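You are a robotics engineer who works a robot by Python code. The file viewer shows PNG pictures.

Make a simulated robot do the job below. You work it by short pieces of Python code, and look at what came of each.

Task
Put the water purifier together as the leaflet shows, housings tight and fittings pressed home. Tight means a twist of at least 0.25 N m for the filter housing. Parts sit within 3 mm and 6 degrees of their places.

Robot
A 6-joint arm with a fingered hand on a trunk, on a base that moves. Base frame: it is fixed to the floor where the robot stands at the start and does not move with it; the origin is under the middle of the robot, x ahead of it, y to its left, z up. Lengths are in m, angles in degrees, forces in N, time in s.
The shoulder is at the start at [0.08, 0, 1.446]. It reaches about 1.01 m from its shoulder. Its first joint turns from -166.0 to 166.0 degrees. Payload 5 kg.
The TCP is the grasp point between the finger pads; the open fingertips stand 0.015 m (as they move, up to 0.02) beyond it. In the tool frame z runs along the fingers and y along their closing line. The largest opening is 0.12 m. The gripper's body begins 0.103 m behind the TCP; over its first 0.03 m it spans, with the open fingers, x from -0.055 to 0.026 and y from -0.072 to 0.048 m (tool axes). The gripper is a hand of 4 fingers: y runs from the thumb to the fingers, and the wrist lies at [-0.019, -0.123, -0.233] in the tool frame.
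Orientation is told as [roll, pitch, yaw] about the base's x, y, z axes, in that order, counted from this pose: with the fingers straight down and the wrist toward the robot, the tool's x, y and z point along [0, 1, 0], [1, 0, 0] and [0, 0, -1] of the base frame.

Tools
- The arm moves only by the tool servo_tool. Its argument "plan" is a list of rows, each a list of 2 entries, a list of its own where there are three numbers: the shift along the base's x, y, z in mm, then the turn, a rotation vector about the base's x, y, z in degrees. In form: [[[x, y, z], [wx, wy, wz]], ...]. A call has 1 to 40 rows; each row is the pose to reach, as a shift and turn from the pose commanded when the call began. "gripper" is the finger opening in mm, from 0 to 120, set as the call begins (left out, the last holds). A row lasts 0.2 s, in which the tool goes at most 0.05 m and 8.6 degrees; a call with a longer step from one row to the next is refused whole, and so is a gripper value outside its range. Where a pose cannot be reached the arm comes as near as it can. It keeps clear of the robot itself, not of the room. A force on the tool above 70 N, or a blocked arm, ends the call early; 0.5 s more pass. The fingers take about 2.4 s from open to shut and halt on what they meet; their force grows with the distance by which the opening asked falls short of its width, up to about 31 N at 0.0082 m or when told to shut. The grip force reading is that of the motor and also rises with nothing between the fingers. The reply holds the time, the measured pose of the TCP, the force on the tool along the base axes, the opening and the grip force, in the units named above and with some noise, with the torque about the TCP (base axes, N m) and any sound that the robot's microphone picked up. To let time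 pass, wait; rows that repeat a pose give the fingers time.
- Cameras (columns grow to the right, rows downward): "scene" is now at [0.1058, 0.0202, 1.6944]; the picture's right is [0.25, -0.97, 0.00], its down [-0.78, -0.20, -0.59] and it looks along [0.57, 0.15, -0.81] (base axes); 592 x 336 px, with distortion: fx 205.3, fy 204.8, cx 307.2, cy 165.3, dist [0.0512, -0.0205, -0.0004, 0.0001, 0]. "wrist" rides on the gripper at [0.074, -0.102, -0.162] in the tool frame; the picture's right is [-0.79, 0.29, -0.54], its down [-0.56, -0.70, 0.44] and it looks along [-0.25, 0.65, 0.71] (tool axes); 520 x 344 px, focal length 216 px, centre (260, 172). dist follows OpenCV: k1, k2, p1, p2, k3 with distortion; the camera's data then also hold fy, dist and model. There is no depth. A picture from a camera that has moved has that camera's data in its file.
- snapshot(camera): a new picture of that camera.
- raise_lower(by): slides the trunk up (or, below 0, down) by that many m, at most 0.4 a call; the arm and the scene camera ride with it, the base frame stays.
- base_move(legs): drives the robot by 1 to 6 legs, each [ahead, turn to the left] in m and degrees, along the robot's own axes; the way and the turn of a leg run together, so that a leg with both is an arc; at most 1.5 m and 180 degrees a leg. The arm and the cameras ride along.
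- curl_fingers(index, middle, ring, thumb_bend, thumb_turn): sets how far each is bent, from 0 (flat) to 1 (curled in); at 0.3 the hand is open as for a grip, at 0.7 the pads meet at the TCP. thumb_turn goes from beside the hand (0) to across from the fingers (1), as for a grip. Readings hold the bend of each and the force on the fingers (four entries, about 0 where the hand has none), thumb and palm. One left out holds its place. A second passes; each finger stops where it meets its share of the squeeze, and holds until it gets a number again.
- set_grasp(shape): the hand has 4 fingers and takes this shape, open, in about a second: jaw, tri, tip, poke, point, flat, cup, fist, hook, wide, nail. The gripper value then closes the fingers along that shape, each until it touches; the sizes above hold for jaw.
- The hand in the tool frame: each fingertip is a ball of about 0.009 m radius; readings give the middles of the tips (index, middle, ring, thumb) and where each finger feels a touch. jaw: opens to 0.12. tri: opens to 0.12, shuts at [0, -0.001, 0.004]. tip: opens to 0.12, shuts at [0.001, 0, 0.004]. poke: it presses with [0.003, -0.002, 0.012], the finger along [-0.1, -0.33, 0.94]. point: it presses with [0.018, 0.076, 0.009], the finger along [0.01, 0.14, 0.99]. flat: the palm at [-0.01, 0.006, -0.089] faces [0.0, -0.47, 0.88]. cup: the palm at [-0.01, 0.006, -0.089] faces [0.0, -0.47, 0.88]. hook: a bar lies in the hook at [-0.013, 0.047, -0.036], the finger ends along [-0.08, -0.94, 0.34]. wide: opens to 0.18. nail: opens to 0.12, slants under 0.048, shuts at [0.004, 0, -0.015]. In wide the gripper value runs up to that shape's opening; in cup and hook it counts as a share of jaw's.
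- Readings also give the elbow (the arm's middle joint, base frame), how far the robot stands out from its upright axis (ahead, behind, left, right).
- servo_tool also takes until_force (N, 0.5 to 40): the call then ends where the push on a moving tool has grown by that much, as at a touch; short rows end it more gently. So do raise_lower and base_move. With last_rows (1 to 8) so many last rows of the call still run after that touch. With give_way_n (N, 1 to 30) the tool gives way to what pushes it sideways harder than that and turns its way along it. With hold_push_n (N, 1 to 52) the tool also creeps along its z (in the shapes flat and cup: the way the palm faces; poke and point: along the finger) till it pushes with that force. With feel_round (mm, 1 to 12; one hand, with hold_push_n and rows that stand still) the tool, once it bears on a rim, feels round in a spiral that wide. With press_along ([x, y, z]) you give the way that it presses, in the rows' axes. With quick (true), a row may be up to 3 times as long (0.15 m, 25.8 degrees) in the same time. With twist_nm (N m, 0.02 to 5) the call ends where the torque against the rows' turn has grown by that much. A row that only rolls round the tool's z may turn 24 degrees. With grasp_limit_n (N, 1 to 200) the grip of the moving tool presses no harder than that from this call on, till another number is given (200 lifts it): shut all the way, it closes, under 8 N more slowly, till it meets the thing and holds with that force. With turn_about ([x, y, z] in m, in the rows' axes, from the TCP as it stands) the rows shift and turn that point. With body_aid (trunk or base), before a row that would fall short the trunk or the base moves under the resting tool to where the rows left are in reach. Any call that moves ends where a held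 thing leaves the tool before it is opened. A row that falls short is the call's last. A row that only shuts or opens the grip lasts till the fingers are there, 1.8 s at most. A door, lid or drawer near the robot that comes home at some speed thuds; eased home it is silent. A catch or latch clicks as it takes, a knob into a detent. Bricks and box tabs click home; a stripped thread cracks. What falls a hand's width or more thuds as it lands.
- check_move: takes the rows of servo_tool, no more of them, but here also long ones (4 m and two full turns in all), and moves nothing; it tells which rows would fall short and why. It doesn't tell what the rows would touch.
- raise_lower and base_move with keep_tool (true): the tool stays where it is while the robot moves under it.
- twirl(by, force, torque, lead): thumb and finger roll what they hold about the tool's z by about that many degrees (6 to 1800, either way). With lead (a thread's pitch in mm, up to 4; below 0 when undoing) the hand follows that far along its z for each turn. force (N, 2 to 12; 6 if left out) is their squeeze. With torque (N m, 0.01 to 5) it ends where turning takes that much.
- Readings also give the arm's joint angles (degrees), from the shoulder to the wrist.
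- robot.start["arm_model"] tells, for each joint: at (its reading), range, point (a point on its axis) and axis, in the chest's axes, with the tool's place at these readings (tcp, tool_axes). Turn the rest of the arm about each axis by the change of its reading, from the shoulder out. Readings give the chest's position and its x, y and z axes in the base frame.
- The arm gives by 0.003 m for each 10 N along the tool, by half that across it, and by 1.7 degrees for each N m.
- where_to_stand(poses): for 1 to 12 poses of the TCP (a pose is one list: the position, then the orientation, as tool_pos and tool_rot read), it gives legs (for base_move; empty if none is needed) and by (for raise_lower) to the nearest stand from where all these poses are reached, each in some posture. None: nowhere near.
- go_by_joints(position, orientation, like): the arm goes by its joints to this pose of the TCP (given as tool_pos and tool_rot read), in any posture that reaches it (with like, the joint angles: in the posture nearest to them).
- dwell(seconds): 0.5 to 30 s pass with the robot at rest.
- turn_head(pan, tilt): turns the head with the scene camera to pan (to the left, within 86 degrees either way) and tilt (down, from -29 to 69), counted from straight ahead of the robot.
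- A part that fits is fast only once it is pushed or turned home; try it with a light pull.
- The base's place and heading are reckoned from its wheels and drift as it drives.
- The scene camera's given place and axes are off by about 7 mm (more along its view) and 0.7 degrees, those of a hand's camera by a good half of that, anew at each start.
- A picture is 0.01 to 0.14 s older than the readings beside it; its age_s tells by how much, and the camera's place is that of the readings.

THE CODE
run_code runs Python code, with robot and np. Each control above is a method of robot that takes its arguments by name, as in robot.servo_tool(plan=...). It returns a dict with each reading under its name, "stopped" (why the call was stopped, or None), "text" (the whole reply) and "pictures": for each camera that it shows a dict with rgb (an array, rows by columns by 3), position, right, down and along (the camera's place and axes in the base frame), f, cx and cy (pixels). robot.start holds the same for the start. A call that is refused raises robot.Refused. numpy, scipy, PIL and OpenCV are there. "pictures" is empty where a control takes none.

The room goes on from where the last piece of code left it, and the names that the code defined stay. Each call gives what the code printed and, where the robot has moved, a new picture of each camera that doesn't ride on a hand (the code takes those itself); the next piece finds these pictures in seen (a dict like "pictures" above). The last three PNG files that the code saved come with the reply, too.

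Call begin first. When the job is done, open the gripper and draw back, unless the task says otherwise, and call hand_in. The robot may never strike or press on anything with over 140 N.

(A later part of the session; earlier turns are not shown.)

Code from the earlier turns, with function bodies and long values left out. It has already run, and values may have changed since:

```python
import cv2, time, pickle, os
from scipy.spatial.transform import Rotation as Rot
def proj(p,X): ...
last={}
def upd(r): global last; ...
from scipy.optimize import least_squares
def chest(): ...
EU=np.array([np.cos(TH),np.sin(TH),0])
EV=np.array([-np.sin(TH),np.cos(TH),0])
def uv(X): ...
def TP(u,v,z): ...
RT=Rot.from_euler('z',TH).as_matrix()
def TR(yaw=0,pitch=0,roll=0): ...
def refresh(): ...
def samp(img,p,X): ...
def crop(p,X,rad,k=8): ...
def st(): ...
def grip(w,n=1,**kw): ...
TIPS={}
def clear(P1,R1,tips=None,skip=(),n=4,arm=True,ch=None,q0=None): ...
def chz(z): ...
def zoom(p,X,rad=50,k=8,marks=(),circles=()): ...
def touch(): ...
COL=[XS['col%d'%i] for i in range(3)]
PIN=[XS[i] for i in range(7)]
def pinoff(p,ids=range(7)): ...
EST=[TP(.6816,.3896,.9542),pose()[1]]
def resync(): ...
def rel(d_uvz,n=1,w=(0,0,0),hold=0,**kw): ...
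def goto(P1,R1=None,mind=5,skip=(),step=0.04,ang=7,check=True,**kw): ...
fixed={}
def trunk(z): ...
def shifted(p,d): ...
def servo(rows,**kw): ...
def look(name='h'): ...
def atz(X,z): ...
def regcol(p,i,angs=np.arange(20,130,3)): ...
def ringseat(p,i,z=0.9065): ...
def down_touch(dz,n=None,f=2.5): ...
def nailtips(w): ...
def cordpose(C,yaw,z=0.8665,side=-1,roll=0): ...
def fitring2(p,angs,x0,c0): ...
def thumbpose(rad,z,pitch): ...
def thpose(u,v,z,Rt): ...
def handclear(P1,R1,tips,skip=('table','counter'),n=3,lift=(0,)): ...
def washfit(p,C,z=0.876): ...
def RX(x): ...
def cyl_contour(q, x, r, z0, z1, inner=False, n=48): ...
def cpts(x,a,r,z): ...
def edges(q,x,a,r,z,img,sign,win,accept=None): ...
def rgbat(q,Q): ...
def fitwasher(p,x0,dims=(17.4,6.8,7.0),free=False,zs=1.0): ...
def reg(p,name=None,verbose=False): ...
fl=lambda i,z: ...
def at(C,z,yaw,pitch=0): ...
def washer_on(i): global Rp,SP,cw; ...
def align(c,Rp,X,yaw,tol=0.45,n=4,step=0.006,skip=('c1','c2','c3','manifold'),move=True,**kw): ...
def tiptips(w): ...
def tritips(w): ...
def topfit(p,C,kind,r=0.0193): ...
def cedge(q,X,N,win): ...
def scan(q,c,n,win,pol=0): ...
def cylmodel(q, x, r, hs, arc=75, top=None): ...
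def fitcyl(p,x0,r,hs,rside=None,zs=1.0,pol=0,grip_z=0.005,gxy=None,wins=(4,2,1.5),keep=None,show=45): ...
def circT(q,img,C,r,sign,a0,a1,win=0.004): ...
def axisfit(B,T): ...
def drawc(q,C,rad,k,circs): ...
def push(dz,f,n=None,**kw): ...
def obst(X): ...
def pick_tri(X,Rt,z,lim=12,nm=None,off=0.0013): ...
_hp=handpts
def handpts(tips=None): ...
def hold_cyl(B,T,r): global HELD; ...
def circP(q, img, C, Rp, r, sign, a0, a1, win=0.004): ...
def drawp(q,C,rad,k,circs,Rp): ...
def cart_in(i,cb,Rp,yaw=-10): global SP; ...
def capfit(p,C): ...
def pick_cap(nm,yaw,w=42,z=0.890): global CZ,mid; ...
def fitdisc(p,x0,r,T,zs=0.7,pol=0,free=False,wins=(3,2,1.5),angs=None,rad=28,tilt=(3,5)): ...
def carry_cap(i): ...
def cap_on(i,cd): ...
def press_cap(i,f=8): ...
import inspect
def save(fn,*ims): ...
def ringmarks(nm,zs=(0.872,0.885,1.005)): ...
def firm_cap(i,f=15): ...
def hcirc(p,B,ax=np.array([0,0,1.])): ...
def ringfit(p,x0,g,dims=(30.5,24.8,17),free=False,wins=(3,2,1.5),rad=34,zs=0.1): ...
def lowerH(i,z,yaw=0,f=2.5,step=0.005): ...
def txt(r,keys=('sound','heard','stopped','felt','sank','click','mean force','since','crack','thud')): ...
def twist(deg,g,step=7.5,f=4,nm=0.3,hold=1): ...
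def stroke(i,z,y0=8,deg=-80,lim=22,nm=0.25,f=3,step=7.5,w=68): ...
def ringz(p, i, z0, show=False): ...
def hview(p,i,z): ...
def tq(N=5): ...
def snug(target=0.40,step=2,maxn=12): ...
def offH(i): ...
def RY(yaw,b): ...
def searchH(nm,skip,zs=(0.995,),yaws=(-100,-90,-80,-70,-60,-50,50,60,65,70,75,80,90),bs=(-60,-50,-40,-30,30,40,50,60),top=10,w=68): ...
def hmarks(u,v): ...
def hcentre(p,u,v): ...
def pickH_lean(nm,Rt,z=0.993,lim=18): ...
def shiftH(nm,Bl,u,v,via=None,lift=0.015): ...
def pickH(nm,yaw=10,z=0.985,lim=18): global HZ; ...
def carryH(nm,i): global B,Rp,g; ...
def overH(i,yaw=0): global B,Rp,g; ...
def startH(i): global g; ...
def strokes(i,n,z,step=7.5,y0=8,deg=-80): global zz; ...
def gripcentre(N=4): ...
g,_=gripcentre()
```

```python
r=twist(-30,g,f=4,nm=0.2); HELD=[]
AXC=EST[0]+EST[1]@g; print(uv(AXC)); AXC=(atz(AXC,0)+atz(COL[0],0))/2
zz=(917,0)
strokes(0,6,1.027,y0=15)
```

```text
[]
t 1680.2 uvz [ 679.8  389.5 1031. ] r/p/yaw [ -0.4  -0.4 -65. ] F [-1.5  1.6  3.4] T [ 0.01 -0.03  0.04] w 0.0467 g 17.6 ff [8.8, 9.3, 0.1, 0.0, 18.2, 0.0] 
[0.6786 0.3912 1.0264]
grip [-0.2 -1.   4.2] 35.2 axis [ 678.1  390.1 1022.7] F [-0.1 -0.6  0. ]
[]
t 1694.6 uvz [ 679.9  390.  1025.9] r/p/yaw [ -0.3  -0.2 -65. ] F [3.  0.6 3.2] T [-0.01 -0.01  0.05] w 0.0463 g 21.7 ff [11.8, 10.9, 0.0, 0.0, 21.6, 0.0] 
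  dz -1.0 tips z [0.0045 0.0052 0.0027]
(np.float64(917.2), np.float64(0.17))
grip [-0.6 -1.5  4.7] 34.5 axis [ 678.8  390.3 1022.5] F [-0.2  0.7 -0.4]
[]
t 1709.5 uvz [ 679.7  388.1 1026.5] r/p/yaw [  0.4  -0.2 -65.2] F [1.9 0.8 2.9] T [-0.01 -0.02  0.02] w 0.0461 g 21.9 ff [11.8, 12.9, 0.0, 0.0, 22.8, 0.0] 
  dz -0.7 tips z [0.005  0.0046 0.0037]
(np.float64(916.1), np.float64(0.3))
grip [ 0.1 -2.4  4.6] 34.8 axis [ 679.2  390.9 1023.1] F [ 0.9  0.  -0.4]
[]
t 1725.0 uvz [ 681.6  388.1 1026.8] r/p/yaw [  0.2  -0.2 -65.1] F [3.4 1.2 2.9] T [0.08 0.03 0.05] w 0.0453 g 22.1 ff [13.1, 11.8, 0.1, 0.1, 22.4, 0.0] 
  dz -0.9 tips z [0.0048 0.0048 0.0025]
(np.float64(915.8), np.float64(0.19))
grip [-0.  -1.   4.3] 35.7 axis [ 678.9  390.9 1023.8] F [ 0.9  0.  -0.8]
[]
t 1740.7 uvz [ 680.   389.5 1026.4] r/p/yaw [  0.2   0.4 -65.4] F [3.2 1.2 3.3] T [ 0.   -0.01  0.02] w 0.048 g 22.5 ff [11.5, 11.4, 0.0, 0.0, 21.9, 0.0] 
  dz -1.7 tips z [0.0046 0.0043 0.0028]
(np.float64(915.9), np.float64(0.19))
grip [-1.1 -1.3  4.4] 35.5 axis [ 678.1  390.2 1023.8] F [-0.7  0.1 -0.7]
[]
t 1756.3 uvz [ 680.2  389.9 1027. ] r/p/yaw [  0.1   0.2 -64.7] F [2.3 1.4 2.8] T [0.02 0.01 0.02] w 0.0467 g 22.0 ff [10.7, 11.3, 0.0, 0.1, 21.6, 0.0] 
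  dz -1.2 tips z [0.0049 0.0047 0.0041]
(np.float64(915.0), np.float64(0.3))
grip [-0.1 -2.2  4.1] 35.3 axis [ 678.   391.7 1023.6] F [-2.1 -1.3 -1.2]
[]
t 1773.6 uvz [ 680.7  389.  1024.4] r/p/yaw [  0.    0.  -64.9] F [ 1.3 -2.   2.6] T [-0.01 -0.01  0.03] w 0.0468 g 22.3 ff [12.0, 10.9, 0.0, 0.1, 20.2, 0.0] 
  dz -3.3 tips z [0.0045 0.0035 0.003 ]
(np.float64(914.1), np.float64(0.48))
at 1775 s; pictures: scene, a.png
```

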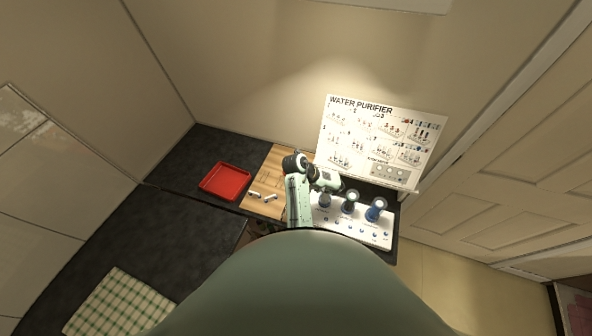

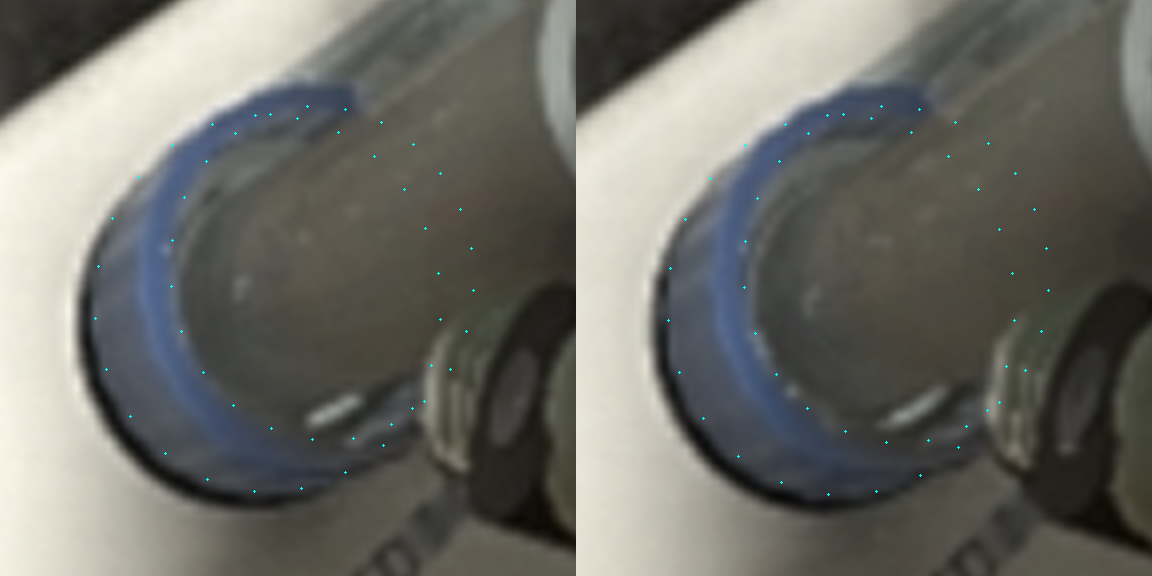

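```python
AXC=TP(0.6792,0.3905,0)
strokes(0,5,1.025,y0=15)
if not last['stopped'] and last['torque'][2]<0.15: strokes(0,3,1.023,y0=15,step=5)
print(tq().round(3))
```

```text
grip [ 0.4 -1.4  3.7] 35.3 axis [ 679.   390.1 1019.6] F [-1.3 -0.5 -0.6]
[]
t 1790.5 uvz [ 680.1  389.  1020.9] r/p/yaw [  0.3  -0.1 -65.1] F [0.9 0.4 2.8] T [0.02 0.01 0.03] w 0.0473 g 21.7 ff [12.1, 11.0, 0.0, 0.1, 21.4, 0.0] 
  dz -2.3 tips z [0.0043 0.0046 0.0029]
(np.float64(913.1), np.float64(0.3))
grip [ 0.8 -1.2  4.7] 35.1 axis [ 679.4  390.8 1019.8] F [0.1 1.2 0.2]
[]
t 1806.7 uvz [ 679.9  390.3 1024.1] r/p/yaw [  0.1  -0.3 -65.4] F [3.5 0.2 2.6] T [-0.03 -0.04  0.06] w 0.0466 g 22.3 ff [11.2, 11.2, 0.2, 0.0, 21.2, 0.0] 
  dz -0.4 tips z [0.0058 0.005  0.0043]
(np.float64(912.5), np.float64(0.2))
grip [ 0.2 -1.5  4.1] 35.5 axis [ 679.6  390.2 1019.1] F [-0.4  0.6  1.4]
[]
t 1824.7 uvz [ 678.9  389.3 1021. ] r/p/yaw [  0.2   0.3 -64.6] F [0.7 3.6 1.7] T [0.11 0.03 0.04] w 0.0475 g 22.0 ff [10.0, 10.2, 0.0, 0.0, 22.4, 0.1] 
  dz -2.2 tips z [0.0043 0.0054 0.0031]
(np.float64(910.6), np.float64(0.21))
grip [-1.2 -0.8  4.2] 34.8 axis [ 678.5  389.2 1020.5] F [-0.8  1.1  0.1]
[]
t 1840.0 uvz [ 680.1  389.7 1023.9] r/p/yaw [ -0.1  -0.1 -65.3] F [-0.8  2.9  2.2] T [0.01 0.   0.  ] w 0.0473 g 22.1 ff [10.0, 10.1, 0.1, 0.0, 22.5, 0.0] 
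  dz -0.9 tips z [0.0046 0.0037 0.0027]
(np.float64(912.1), np.float64(0.19))
grip [-0.1 -0.3  3.7] 34.8 axis [ 678.3  389.7 1021.7] F [-0.5  0.7  0.1]
[]
t 1856.0 uvz [ 678.8  391.  1024.2] r/p/yaw [ -0.1   0.  -65.2] F [3.8 1.3 2.5] T [-0.04  0.02  0.04] w 0.0477 g 21.3 ff [11.7, 10.8, 0.1, 0.1, 20.7, 0.0] 
  dz -1.1 tips z [0.0053 0.0049 0.0032]
(np.float64(910.6), np.float64(0.2))
grip [-0.3 -0.6  4.3] 34.9 axis [ 680.5  390.1 1017.7] F [0.7 1.  0.3]
[]
t 1873.0 uvz [ 679.8  390.1 1021.3] r/p/yaw [  0.4  -0.2 -64.9] F [3.5 0.4 2.5] T [-0.05 -0.02  0.07] w 0.0467 g 22.1 ff [10.7, 12.0, 0.0, 0.0, 21.7, 0.0] 
  dz -0.6 tips z [0.0055 0.005  0.0029]
(np.float64(909.6), np.float64(0.15))
grip [ 0.3 -0.9  4.1] 34.7 axis [ 679.2  390.8 1019.3] F [0.3 0.7 0.5]
['stopped in row 12: the torque grew by the amount asked; the commanded pose is now the measured one']
t 1888.8 uvz [ 679.4  391.  1022.3] r/p/yaw [  0.2  -0.2 -39.2] F [1.6 0.8 1.4] T [ 0.02 -0.02  0.25] w 0.0476 g 21.5 ff [12.5, 9.7, 0.1, 0.0, 19.7, 0.0] 
  dz -1.1 tips z [0.0053 0.0039 0.0027]
no pins
(np.float64(909.4), np.float64(0.29))
[ 0.038  0.012  0.33   0.469 -0.606  0.9  ]
at 1893 s; pictures: scene, a.png
```

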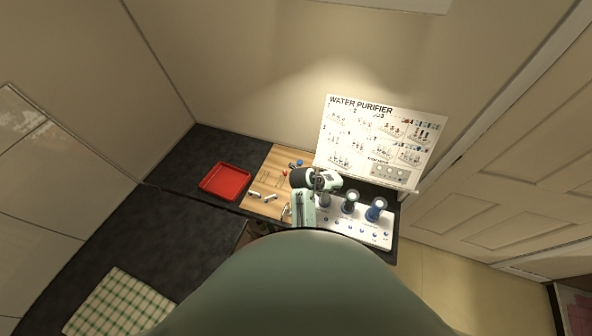

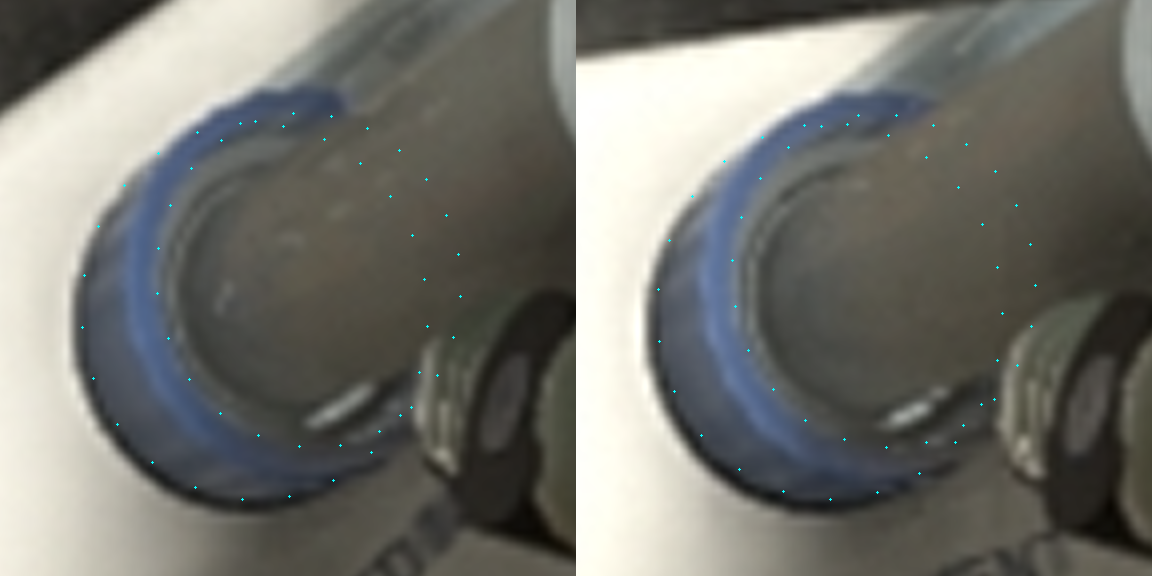

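```python
snug(0.40)
p=offH(0); print(pinoff(look())); save('a.png',zoom(p,COL[0]+[0,0,.06],70,6),p['rgb'])
```

```text
yaw -39.0 Tz 0.35 F [-0.8 -1.3  0.6]
 yaw -40.8 Tz 0.385 F [-1.7 -1.3  0.1]
 yaw -43.0 Tz 0.436 F [ 0.4 -0.8  0.1]
['mean force: [-0.11, -0.16, 0.04]']
zero [-0.005  0.002  0.002 -0.371  0.214  0.   ]
(np.float64(910.7), np.float64(0.45))
[(0, array([0.3, 0.2])), (1, array([0.4, 0.1])), (2, array([0.2, 0.1])), (3, array([0.3, 0.8]))]
at 1913 s; pictures: scene, a.png
```

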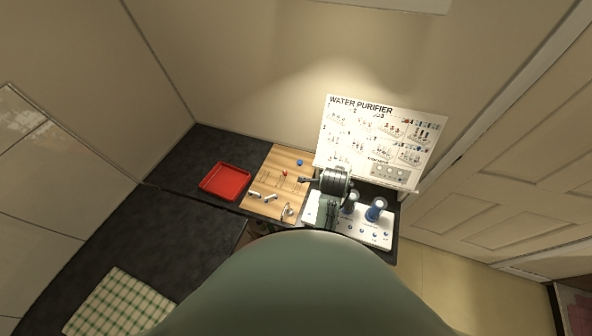

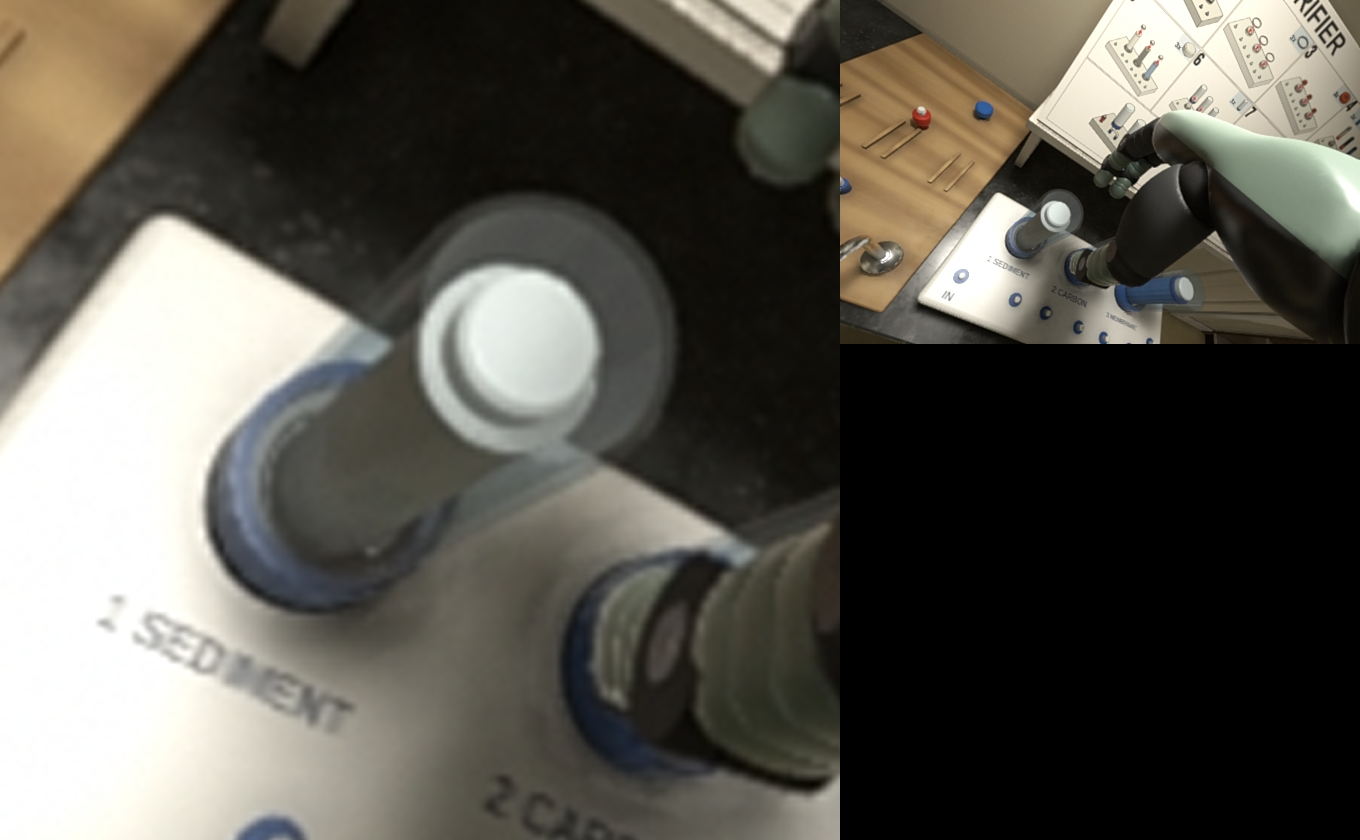

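```python
print([ (uv(x)*1000).round(1) for x in PIN])
def tritips(w):
    t=TIPS['tri',58].copy(); t[0,1]=t[1,1]=w/2000+.009; t[3,1]=-w/2000-.0095; return t
for a,b in ((1,2),(3,4)):
    M=atz((PIN[a]+PIN[b])/2,0.942)
    for pitch in (0,-5,-10,-15,-20):
        R=TR(1.45,pitch); P=M-R@[0,0,0.004]
        print(a,pitch,[clear(P,R,tritips(24),skip=['manifold'],n=2,ch=chz(ch)) for ch in (1.36,1.42)])
goto(TP(0.64,0.60,1.10),TR(0),step=0.04); trunk(1.42)
goto(TP(0.64,0.66,1.0),TR(10),step=0.04); grip(30)
p=look('u1'); save('a.png',cv2.resize(p['rgb'],None,fx=2.5,fy=2.5,interpolation=cv2.INTER_CUBIC))
```

```text
[array([598.2, 438.5, 905. ]), array([600.2, 358.4, 904.9]), array([601.5, 308.4, 904.7]), array([602.9, 248.2, 904.5]), array([604.4, 198. , 903.5]), array([606. , 142.6, 902.2]), array([627.7,  97.4, 901.2])]
1 0 [([(2, 'k2', 'f2'), (17, 'k1', 'f0')], array([  21.,   -8.,    0.,  146.,    2., -101.,   -2.])), ([(2, 'k2', 'f2'), (17, 'k1', 'f0')], array([ 21., -15.,   0., 140.,   2., -88.,  -2.]))]
1 -5 [([(6, 'k2', 'f2'), (19, 'k1', 'f0')], array([ 21., -13.,   0., 148.,   2., -93.,  -2.])), ([(6, 'k2', 'f2'), (19, 'k1', 'f0')], array([ 21., -19.,   0., 140.,   2., -80.,  -3.]))]
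1 -10 [([(10, 'k2', 'f2'), (23, 'k1', 'f0')], array([ 22., -18.,   0., 149.,   3., -84.,  -3.])), ([(10, 'k2', 'f2'), (23, 'k1', 'f0')], array([ 22., -23.,   0., 141.,   3., -71.,  -3.]))]
1 -15 [([(14, 'k2', 'f2'), (26, 'k1', 'f0')], array([ 22., -22.,   0., 149.,   3., -74.,  -3.])), ([(14, 'k2', 'f2'), (26, 'k1', 'f0')], array([ 22., -27.,   0., 140.,   3., -62.,  -4.]))]
1 -20 [([(18, 'k2', 'f2'), (30, 'k1', 'f0')], array([ 22., -27.,   0., 148.,   4., -64.,  -4.])), ([(18, 'k2', 'f2'), (30, 'k1', 'f0')], array([ 22., -30.,   0., 139.,   4., -52.,  -5.]))]
3 0 [([(2, 'k3', 'f2'), (17, 'k2', 'f0')], array([  46.,   -4.,    0.,  142.,   17., -104.,  -18.])), ([(2, 'k3', 'f2'), (17, 'k2', 'f0')], array([ 46., -10.,   0., 136.,  16., -92., -22.]))]
3 -5 [([(6, 'k3', 'f2'), (20, 'k2', 'f0')], array([ 48.,  -8.,   0., 144.,  19., -97., -20.])), ([(6, 'k3', 'f2'), (20, 'k2', 'f0')], array([ 48., -14.,   0., 137.,  19., -85., -25.]))]
3 -10 [([(10, 'k3', 'f2'), (23, 'k2', 'f0')], array([ 50., -12.,   0., 144.,  23., -90., -23.])), ([(10, 'k3', 'f2'), (23, 'k2', 'f0')], array([ 50., -17.,   0., 137.,  23., -78., -28.]))]
3 -15 [([(14, 'k3', 'f2'), (26, 'k2', 'f0')], array([ 53., -16.,   0., 144.,  27., -83., -27.])), ([(14, 'k3', 'f2'), (26, 'k2', 'f0')], array([ 53., -21.,   0., 136.,  28., -72., -32.]))]
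3 -20 [([(19, 'k3', 'f2'), (30, 'k2', 'f0')], array([ 55., -20.,   0., 144.,  31., -76., -31.])), ([(19, 'k3', 'f2'), (30, 'k2', 'f0')], array([ 55., -24.,   0., 135.,  34., -65., -38.]))]
at 1922 s; pictures: scene, a.png
```

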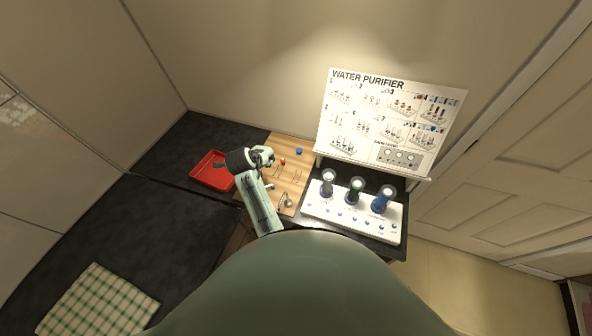

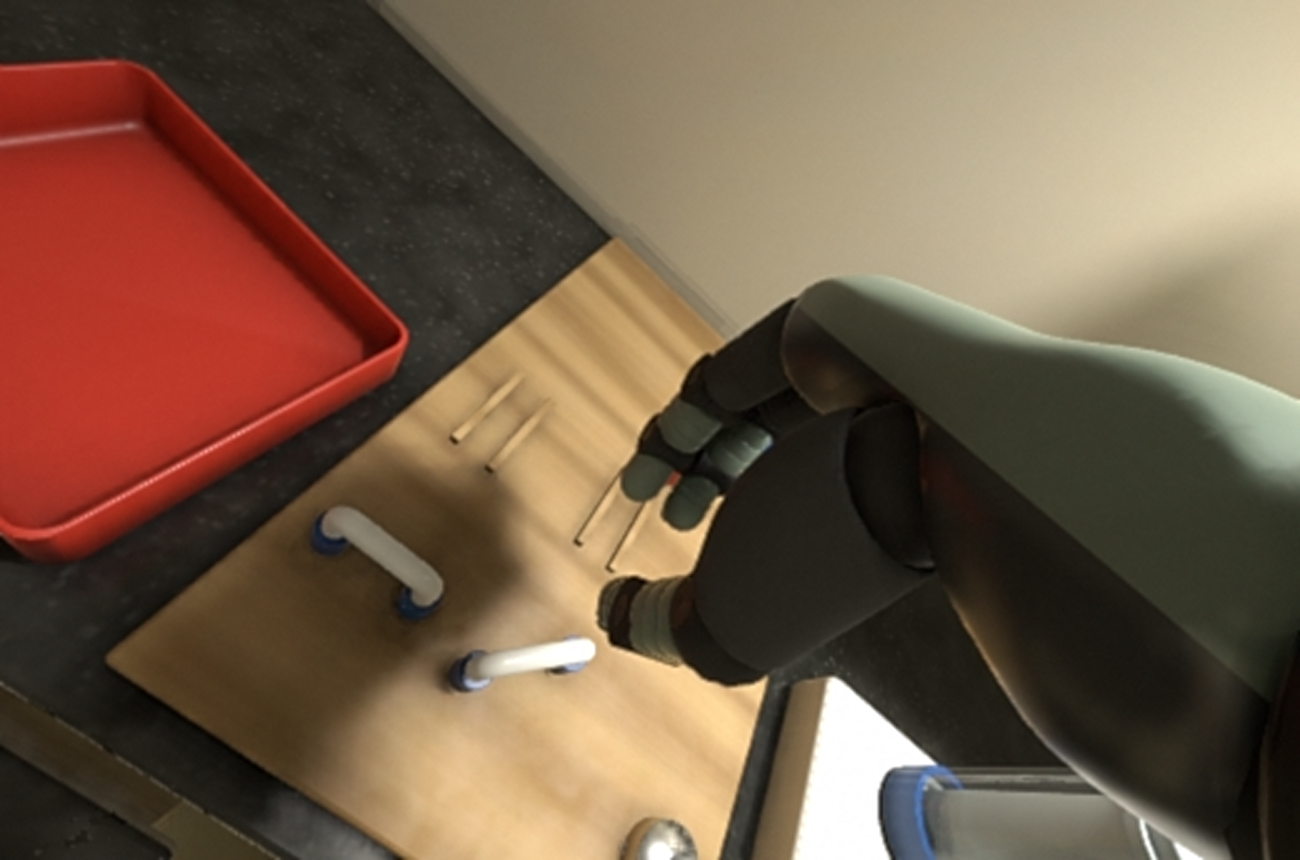

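```python
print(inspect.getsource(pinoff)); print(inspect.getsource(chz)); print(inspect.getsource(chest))
goto(TP(0.70,0.58,1.12),TR(0),step=0.04); trunk(1.50)
goto(TP(0.69,0.36,1.13),TR(0),step=0.04)
p0=look('bb0'); print(pinoff(p0))
r=upd(robot.base_move(legs=[[-0.10,0]])); print(r['text'][-420:]); resync(); st()
p=look('bb1'); print(pinoff(p)); save('a.png',p0['rgb'],p['rgb'])
```

```text
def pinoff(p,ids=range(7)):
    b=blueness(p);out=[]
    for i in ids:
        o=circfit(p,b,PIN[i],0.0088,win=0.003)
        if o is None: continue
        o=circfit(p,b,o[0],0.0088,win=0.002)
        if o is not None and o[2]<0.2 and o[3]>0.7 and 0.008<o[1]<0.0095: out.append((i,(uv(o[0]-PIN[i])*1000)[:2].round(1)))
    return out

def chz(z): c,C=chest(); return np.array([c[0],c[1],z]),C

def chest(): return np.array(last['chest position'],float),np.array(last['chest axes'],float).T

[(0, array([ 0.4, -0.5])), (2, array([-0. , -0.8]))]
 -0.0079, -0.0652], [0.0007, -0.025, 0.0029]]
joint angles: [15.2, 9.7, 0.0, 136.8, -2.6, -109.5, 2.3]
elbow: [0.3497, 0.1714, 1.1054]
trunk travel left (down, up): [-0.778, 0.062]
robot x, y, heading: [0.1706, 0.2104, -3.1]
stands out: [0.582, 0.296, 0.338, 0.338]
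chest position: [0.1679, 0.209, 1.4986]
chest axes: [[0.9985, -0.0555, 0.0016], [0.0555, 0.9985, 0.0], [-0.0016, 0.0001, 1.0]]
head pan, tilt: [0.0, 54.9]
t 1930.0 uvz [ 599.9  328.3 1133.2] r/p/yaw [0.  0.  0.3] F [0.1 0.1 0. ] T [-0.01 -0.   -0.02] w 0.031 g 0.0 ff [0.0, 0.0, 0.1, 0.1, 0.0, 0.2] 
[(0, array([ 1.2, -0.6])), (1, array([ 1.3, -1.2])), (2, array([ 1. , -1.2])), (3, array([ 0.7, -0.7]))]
at 1930 s; pictures: scene, a.png
```

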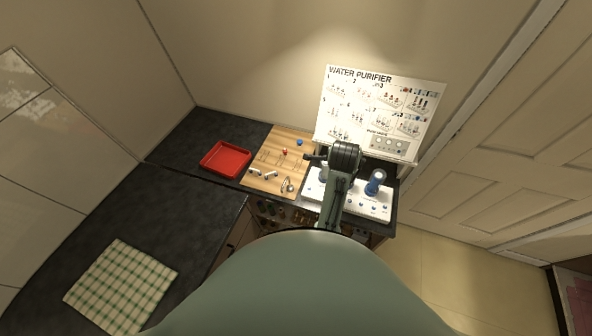

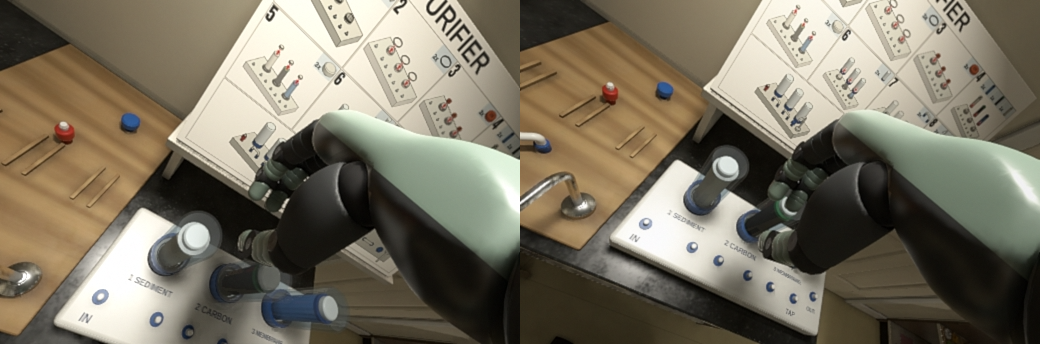

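```python
for a,b in ((1,2),(3,4)):
    M=atz((PIN[a]+PIN[b])/2,0.942)
    for pitch in (-10,-15):
        R=TR(1.45,pitch); P=M-R@[0,0,0.004]
        print(a,pitch,[clear(P,R,tritips(24),skip=['manifold'],n=2,ch=chz(ch)) for ch in (1.33,1.38,1.43)])
goto(TP(0.585,0.333,1.08),TR(1.45,-12),step=0.03); trunk(1.40)
goto(TP(0.59,0.333,0.975),TR(1.45,-12),step=0.03)
p=look('pn1'); print(pinoff(p)); p=reg(p,'pn1')
def pinmarks(i,h=0.012,r=0.004): return [(PIN[i],.0088),(PIN[i]+[0,0,h],r)]
save('a.png',zoom(p,PIN[1],25,12,[],pinmarks(1)),zoom(p,PIN[0],25,12,[],pinmarks(0)),p['rgb'])
```

```text
1 -10 [([(10, 'k2', 'f2'), (23, 'k1', 'f0')], array([ 14.,  -0.,   0., 139.,  -3., -92.,   2.])), ([(10, 'k2', 'f2'), (23, 'k1', 'f0')], array([ 14.,  -5.,   0., 134.,  -3., -82.,   3.])), ([(10, 'k2', 'f2'), (23, 'k1', 'f0')], array([ 14.,  -9.,   0., 128.,  -3., -72.,   3.]))]
1 -15 [([(14, 'k2', 'f2'), (26, 'k1', 'f0')], array([ 14.,  -4.,   0., 140.,  -3., -84.,   3.])), ([(14, 'k2', 'f2'), (26, 'k1', 'f0')], array([ 14.,  -9.,   0., 135.,  -3., -74.,   3.])), ([(14, 'k2', 'f2'), (26, 'k1', 'f0')], array([ 14., -13.,   0., 129.,  -3., -64.,   4.]))]
3 -10 [([(10, 'k3', 'f2'), (23, 'k2', 'f0')], array([ 36.,   2.,   0., 137.,  13., -93., -12.])), ([(10, 'k3', 'f2'), (23, 'k2', 'f0')], array([ 36.,  -3.,   0., 132.,  13., -83., -14.])), ([(10, 'k3', 'f2'), (23, 'k2', 'f0')], array([ 36.,  -7.,   0., 126.,  13., -74., -16.]))]
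3 -15 [([(14, 'k3', 'f2'), (26, 'k2', 'f0')], array([ 37.,  -2.,   0., 138.,  15., -86., -13.])), ([(14, 'k3', 'f2'), (26, 'k2', 'f0')], array([ 37.,  -7.,   0., 133.,  15., -76., -16.])), ([(14, 'k3', 'f2'), (26, 'k2', 'f0')], array([ 37., -10.,   0., 127.,  16., -67., -18.]))]
[(0, array([ 0.7, -1.7])), (1, array([ 0.6, -1.6])), (4, array([ 0.7, -1.4])), (6, array([ 1.2, -3.1]))]
at 1936 s; pictures: scene, a.png
```

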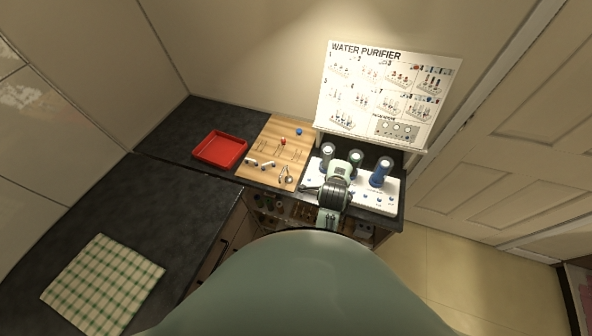

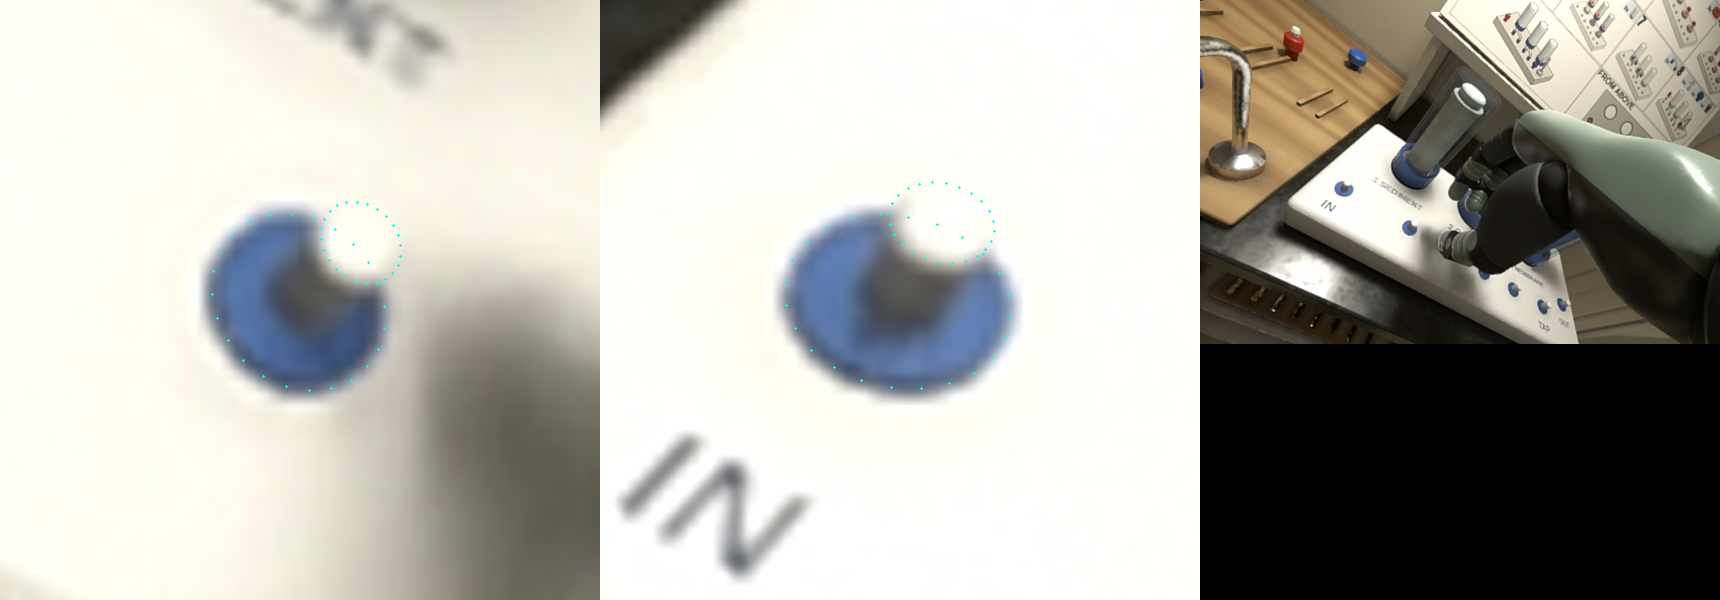

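```python
goto(TP(0.57,0.35,1.08),TR(1.45,-12),step=0.03)
goto(TP(0.62,0.62,1.08),TR(10,-12),step=0.04)
goto(TP(0.607,0.722,0.965),TR(2.3,-12),step=0.03); pa=look('ua')
goto(TP(0.655,0.622,0.965),TR(37.8,-12),step=0.03); pb=look('ub')
save('a.png',zoom(pa,TP(0.607,0.7275,0.89),55,7),zoom(pb,TP(0.66,0.625,0.89),55,7))
save('b.png',pa['rgb'],pb['rgb'])
```

```text
NOT MOVED would fall short: row 4, 5 (row 4: joint 3 at its end (1 is at the shoulder); short by 0.014 m and 0.0 degrees; the last pose is in reach with the trunk moved by 0.05 m; with body_aid the robot looks for a place from which the rows are in reach)
fingertips at the last pose, as now bent (base frame): [[0.686, 0.104, 1.08], [0.678, 0.084, 1.081], [0.628, 0.08, 1.142], [0.637, 0.112, 1.072]]
Traceback (most recent call last):
  File "code196", line 1, in <module>
    goto(TP(0.57,0.35,1.08),TR(1.45,-12),step=0.03)
    ~~~~^^^^^^^^^^^^^^^^^^^^^^^^^^^^^^^^^^^^^^^^^^^
  File "code45", line 29, in goto
    if not t.startswith('every row'): print('NOT MOVED',t); raise RuntimeError('unreachable')
                                                            ^^^^^^^^^^^^^^^^^^^^^^^^^^^^^^^^^
RuntimeError: unreachable
at 1936 s; pictures: scene
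```

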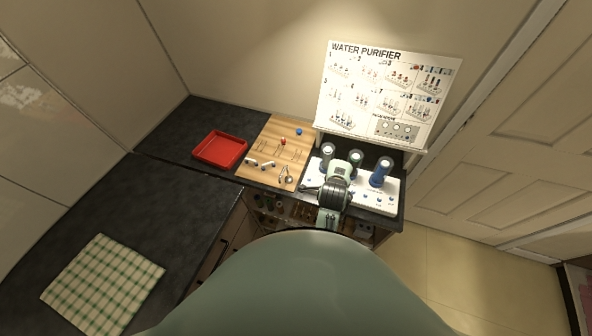

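```python
goto(TP(0.59,0.34,1.02),TR(1.45,-12),step=0.03); trunk(1.45)
goto(TP(0.595,0.38,1.075),TR(1.45,-12),step=0.03)
goto(TP(0.62,0.66,1.07),TR(5,-12),step=0.04); trunk(1.40)
goto(TP(0.607,0.722,0.965),TR(2.3,-12),step=0.03); pa=look('ua')
goto(TP(0.655,0.622,0.965),TR(37.8,-12),step=0.03); pb=look('ub')
save('a.png',zoom(pa,TP(0.607,0.7275,0.89),55,7),zoom(pb,TP(0.66,0.625,0.89),55,7))
save('b.png',pa['rgb'],pb['rgb'])
```

```text
at 1949 s; pictures: scene, a.png, b.png
```

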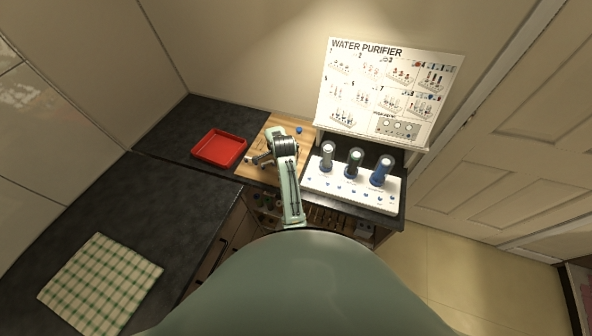

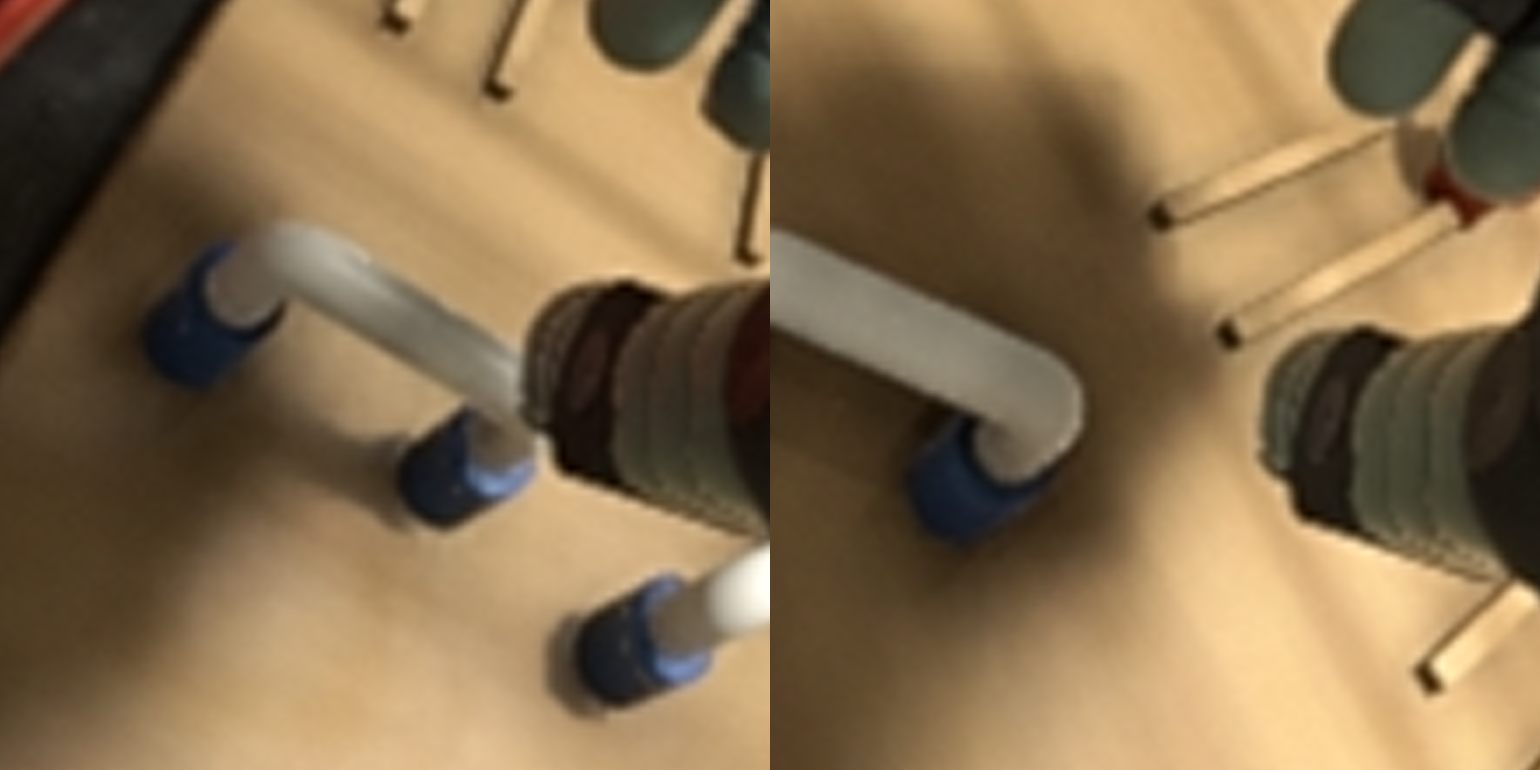

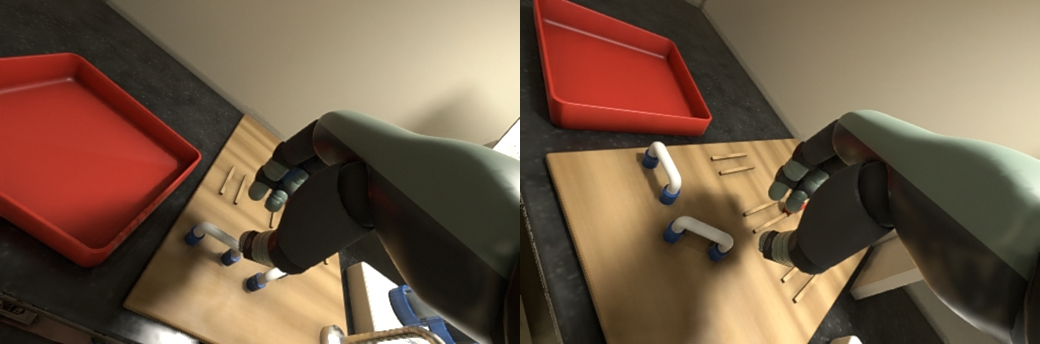

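```python
def topview(p,C,z,half=0.06,res=0.0003):
    n=int(2*half/res); a=(np.arange(n)-n/2)*res
    X=atz(C,z)+(-a[:,None,None])*EU+(-a[None,:,None])*EV
    im=np.stack([np.nan_to_num(samp(p['rgb'][...,k].astype(float),p,X)) for k in range(3)],-1).clip(0,255).astype(np.uint8).copy()
    u0,v0=uv(C)[:2]
    for u in np.arange(np.ceil((u0-half)/.02)*.02,u0+half,.02):
        for v in np.arange(np.ceil((v0-half)/.02)*.02,v0+half,.02):
            cv2.drawMarker(im,(int(round(n/2-(v-v0)/res)),int(round(n/2-(u-u0)/res))),(0,255,255),cv2.MARKER_CROSS,5)
        cv2.putText(im,'%d'%round(u*1000),(0,int(n/2-(u-u0)/res)),0,.35,(255,255,0))
    for v in np.arange(np.ceil((v0-half)/.02)*.02,v0+half,.02): cv2.putText(im,'%d'%round(v*1000),(int(n/2-(v-v0)/res)-8,n-3),0,.35,(255,255,0))
    return im
C=TP(0.635,0.68,0)
save('a.png',*[topview(fixed[n],C,0.875,half=0.09,res=0.00035) for n in ('hc2','ua','ub')])
```

```text
at 1949 s; pictures: a.png
```

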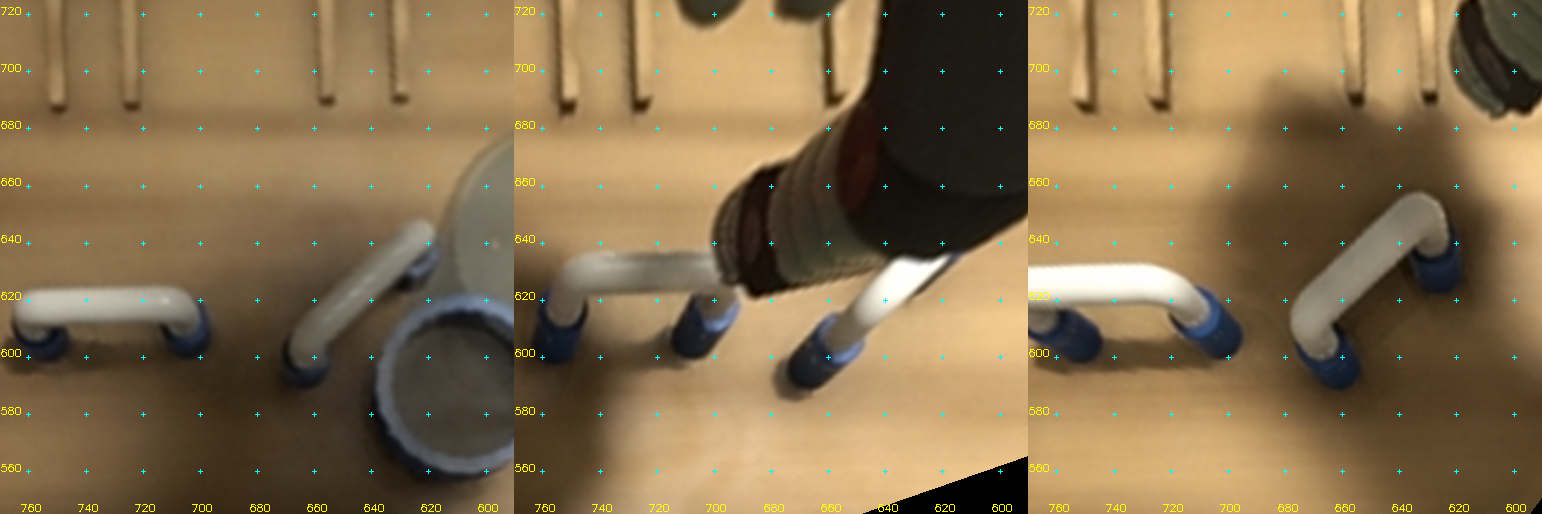

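```python
def umodel(cam,d):
    # part frame: x along the tube, z up, origin between the feet's undersides; mm. returns points, tangents, outward directions, part label
    rf,hf,rt,hc,rb,L=d; Pn=[];Tn=[];On=[];Lb=[]
    def sil(c,t,r,lab):
        v=cam-c; v=v-t*(v@t); D=np.linalg.norm(v); v/=D; s=np.cross(t,v); k=r/D
        for sg in (-1,1):
            o=k*v+sg*np.sqrt(1-k*k)*s; Pn.append(c+r*o); Tn.append(t); On.append(o); Lb.append(lab)
    ez=np.array([0,0,1.])
    for sx in (-1,1):
        c0=np.array([sx*L/2,0,0])
        for h in np.linspace(0.1,0.9,7): sil(c0+ez*h*hf,ez,rf,sx)
        a0=np.arctan2(cam[1],cam[0]-c0[0])
        for a in a0+np.radians(np.linspace(-75,75,11)):
            o=np.array([np.cos(a),np.sin(a),0]); Pn.append(c0+rf*o); Tn.append(np.cross(ez,o)); On.append(o); Lb.append(sx)
        for a in np.radians(np.linspace(0,80,5)):
            sil(np.array([sx*(L/2-rb+rb*np.cos(a)),0,hc-rb+rb*np.sin(a)]),np.array([-sx*np.sin(a),0,np.cos(a)]),rt,2*sx)
    for x in np.linspace(-1,1,11): sil(np.array([x*(L/2-rb),0,hc]),np.array([1.,0,0]),rt,0)
    return np.array(Pn),np.array(Tn),np.array(On),np.array(Lb)
def handmask(p):
    # rough mask of the pixels covered by the hand
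    m=np.zeros(p['rgb'].shape[:2],np.uint8); P,R=p['tool']
    for c,r,lab in _hp(p['tips']):
        if lab in('cam','wrist'): continue
        X=P+R@np.array(c); dz=(X-p['position'])@p['along']
        if dz>0.02: cv2.circle(m,tuple(proj(p,X)[0].round().astype(int)),int(216*r/dz+2),1,-1)
    return m
def ufit(ps,O,Rm,d,free=False,sig=(50,50,0.01,0.01,0.01,20),wins=(5,3,2,1.5),rad=50,masks=None,skiplab=()):
    x=np.r_[np.zeros(6),d].astype(float); x0=x.copy()
    def pose_(x): return O+RT@x[:3]/1000, Rot.from_rotvec(RT@np.radians(x[3:6])).as_matrix()@Rm
    def pts(x,p):
        o,R=pose_(x); Pn,Tn,On,Lb=umodel(R.T@(p['position']-o)*1000,x[6:]); return o+Pn@R.T/1000,Tn@R.T,On@R.T,Lb
    masks=masks or [handmask(p) for p in ps]
    for win in wins:
        obs=[]
        for p,m in zip(ps,masks):
            X,T,On,Lb=pts(x,p); c=proj(p,X); t=proj(p,X+T*1e-4)-c; n=np.c_[t[:,1],-t[:,0]]; n/=np.linalg.norm(n,axis=1)[:,None]
            ok,Q=scan(p,c,n,win,0); ij=np.clip(Q.round().astype(int),0,[519,343]); ok&=m[ij[:,1],ij[:,0]]==0; ok&=~np.isin(Lb,skiplab)
            obs.append((ok,Q,n))
        f=lambda x:np.r_[np.concatenate([((proj(p,pts(x,p)[0])-Q)*n).sum(1)[ok]/0.3 for p,(ok,Q,n) in zip(ps,obs)]),x[:6]/sig,(x[6:]-x0[6:])/(np.array([1,3,1,3,3,.3]) if free else 0.002)]
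        o=least_squares(f,x,loss='cauchy'); x=o.x
    Oo,Ro=pose_(x); e=Rot.from_matrix(RT.T@Ro).as_euler('xyz',degrees=True)
    print('U',(uv(Oo)*1000).round(1),'rpy',e.round(1),'dims',x[6:].round(1),'sd',np.sqrt(np.diag(np.linalg.pinv(o.jac.T@o.jac)))[:6].round(2),[ok.sum() for ok,_,_ in obs],round(np.median(np.abs(o.fun[:-12]))*.3,2))
    ims=[]
    for p,(ok,Q,n) in zip(ps,obs):
        C=Oo+Ro[:,2]*0.016; k=(300 if len(ps)>1 else 400)/rad; im=crop(p,C,rad,k).copy(); q0=proj(p,C)[0]
        for c in Q[ok]: cv2.circle(im,tuple(((c-q0+rad)*k).round().astype(int)),2,(255,0,0),-1)
        for c in proj(p,pts(x,p)[0]): cv2.circle(im,tuple(((c-q0+rad)*k).round().astype(int)),1,(0,255,255),-1)
        ims.append(im)
    return Oo,Ro,x[6:],ims
def RU(yaw): return RT@Rot.from_euler('z',90+yaw,degrees=True).as_matrix()
d0=(7.3,14,4.8,30,9,50)
O1,R1_,d1,ims=ufit([fixed['ua'],fixed['ub'],fixed['u1']],TP(0.6055,0.7295,0.871),RU(2),d0,free=True,sig=(50,50,1,0.01,0.01,20))
O2,R2_,d2,ims2=ufit([fixed['ub'],fixed['u1']],TP(0.613,0.645,0.871),RU(42.6),d1,free=True,sig=(50,50,1,0.01,0.01,20))
save('a.png',*ims); save('b.png',*ims2)
```

```text
U [608.7 730.3 869.8] rpy [-0.  -0.  91.9] dims [ 7.9 14.   5.5 34.6  8.2 49.9] sd [0.09 0.07 0.23 0.01 0.01 0.17] [np.int64(87), np.int64(92), np.int64(89)] 0.3
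code199:7: RuntimeWarning: invalid value encountered in sqrt
  o=k*v+sg*np.sqrt(1-k*k)*s; Pn.append(c+r*o); Tn.append(t); On.append(o); Lb.append(lab)
U [615.5 644.9 870.2] rpy [  0.   -0.  133.2] dims [ 8.1 14.   5.6 34.6  7.1 50. ] sd [0.12 0.08 0.36 0.01 0.01 0.15] [np.int64(91), np.int64(89)] 0.25
at 1949 s; pictures: a.png, b.png
```

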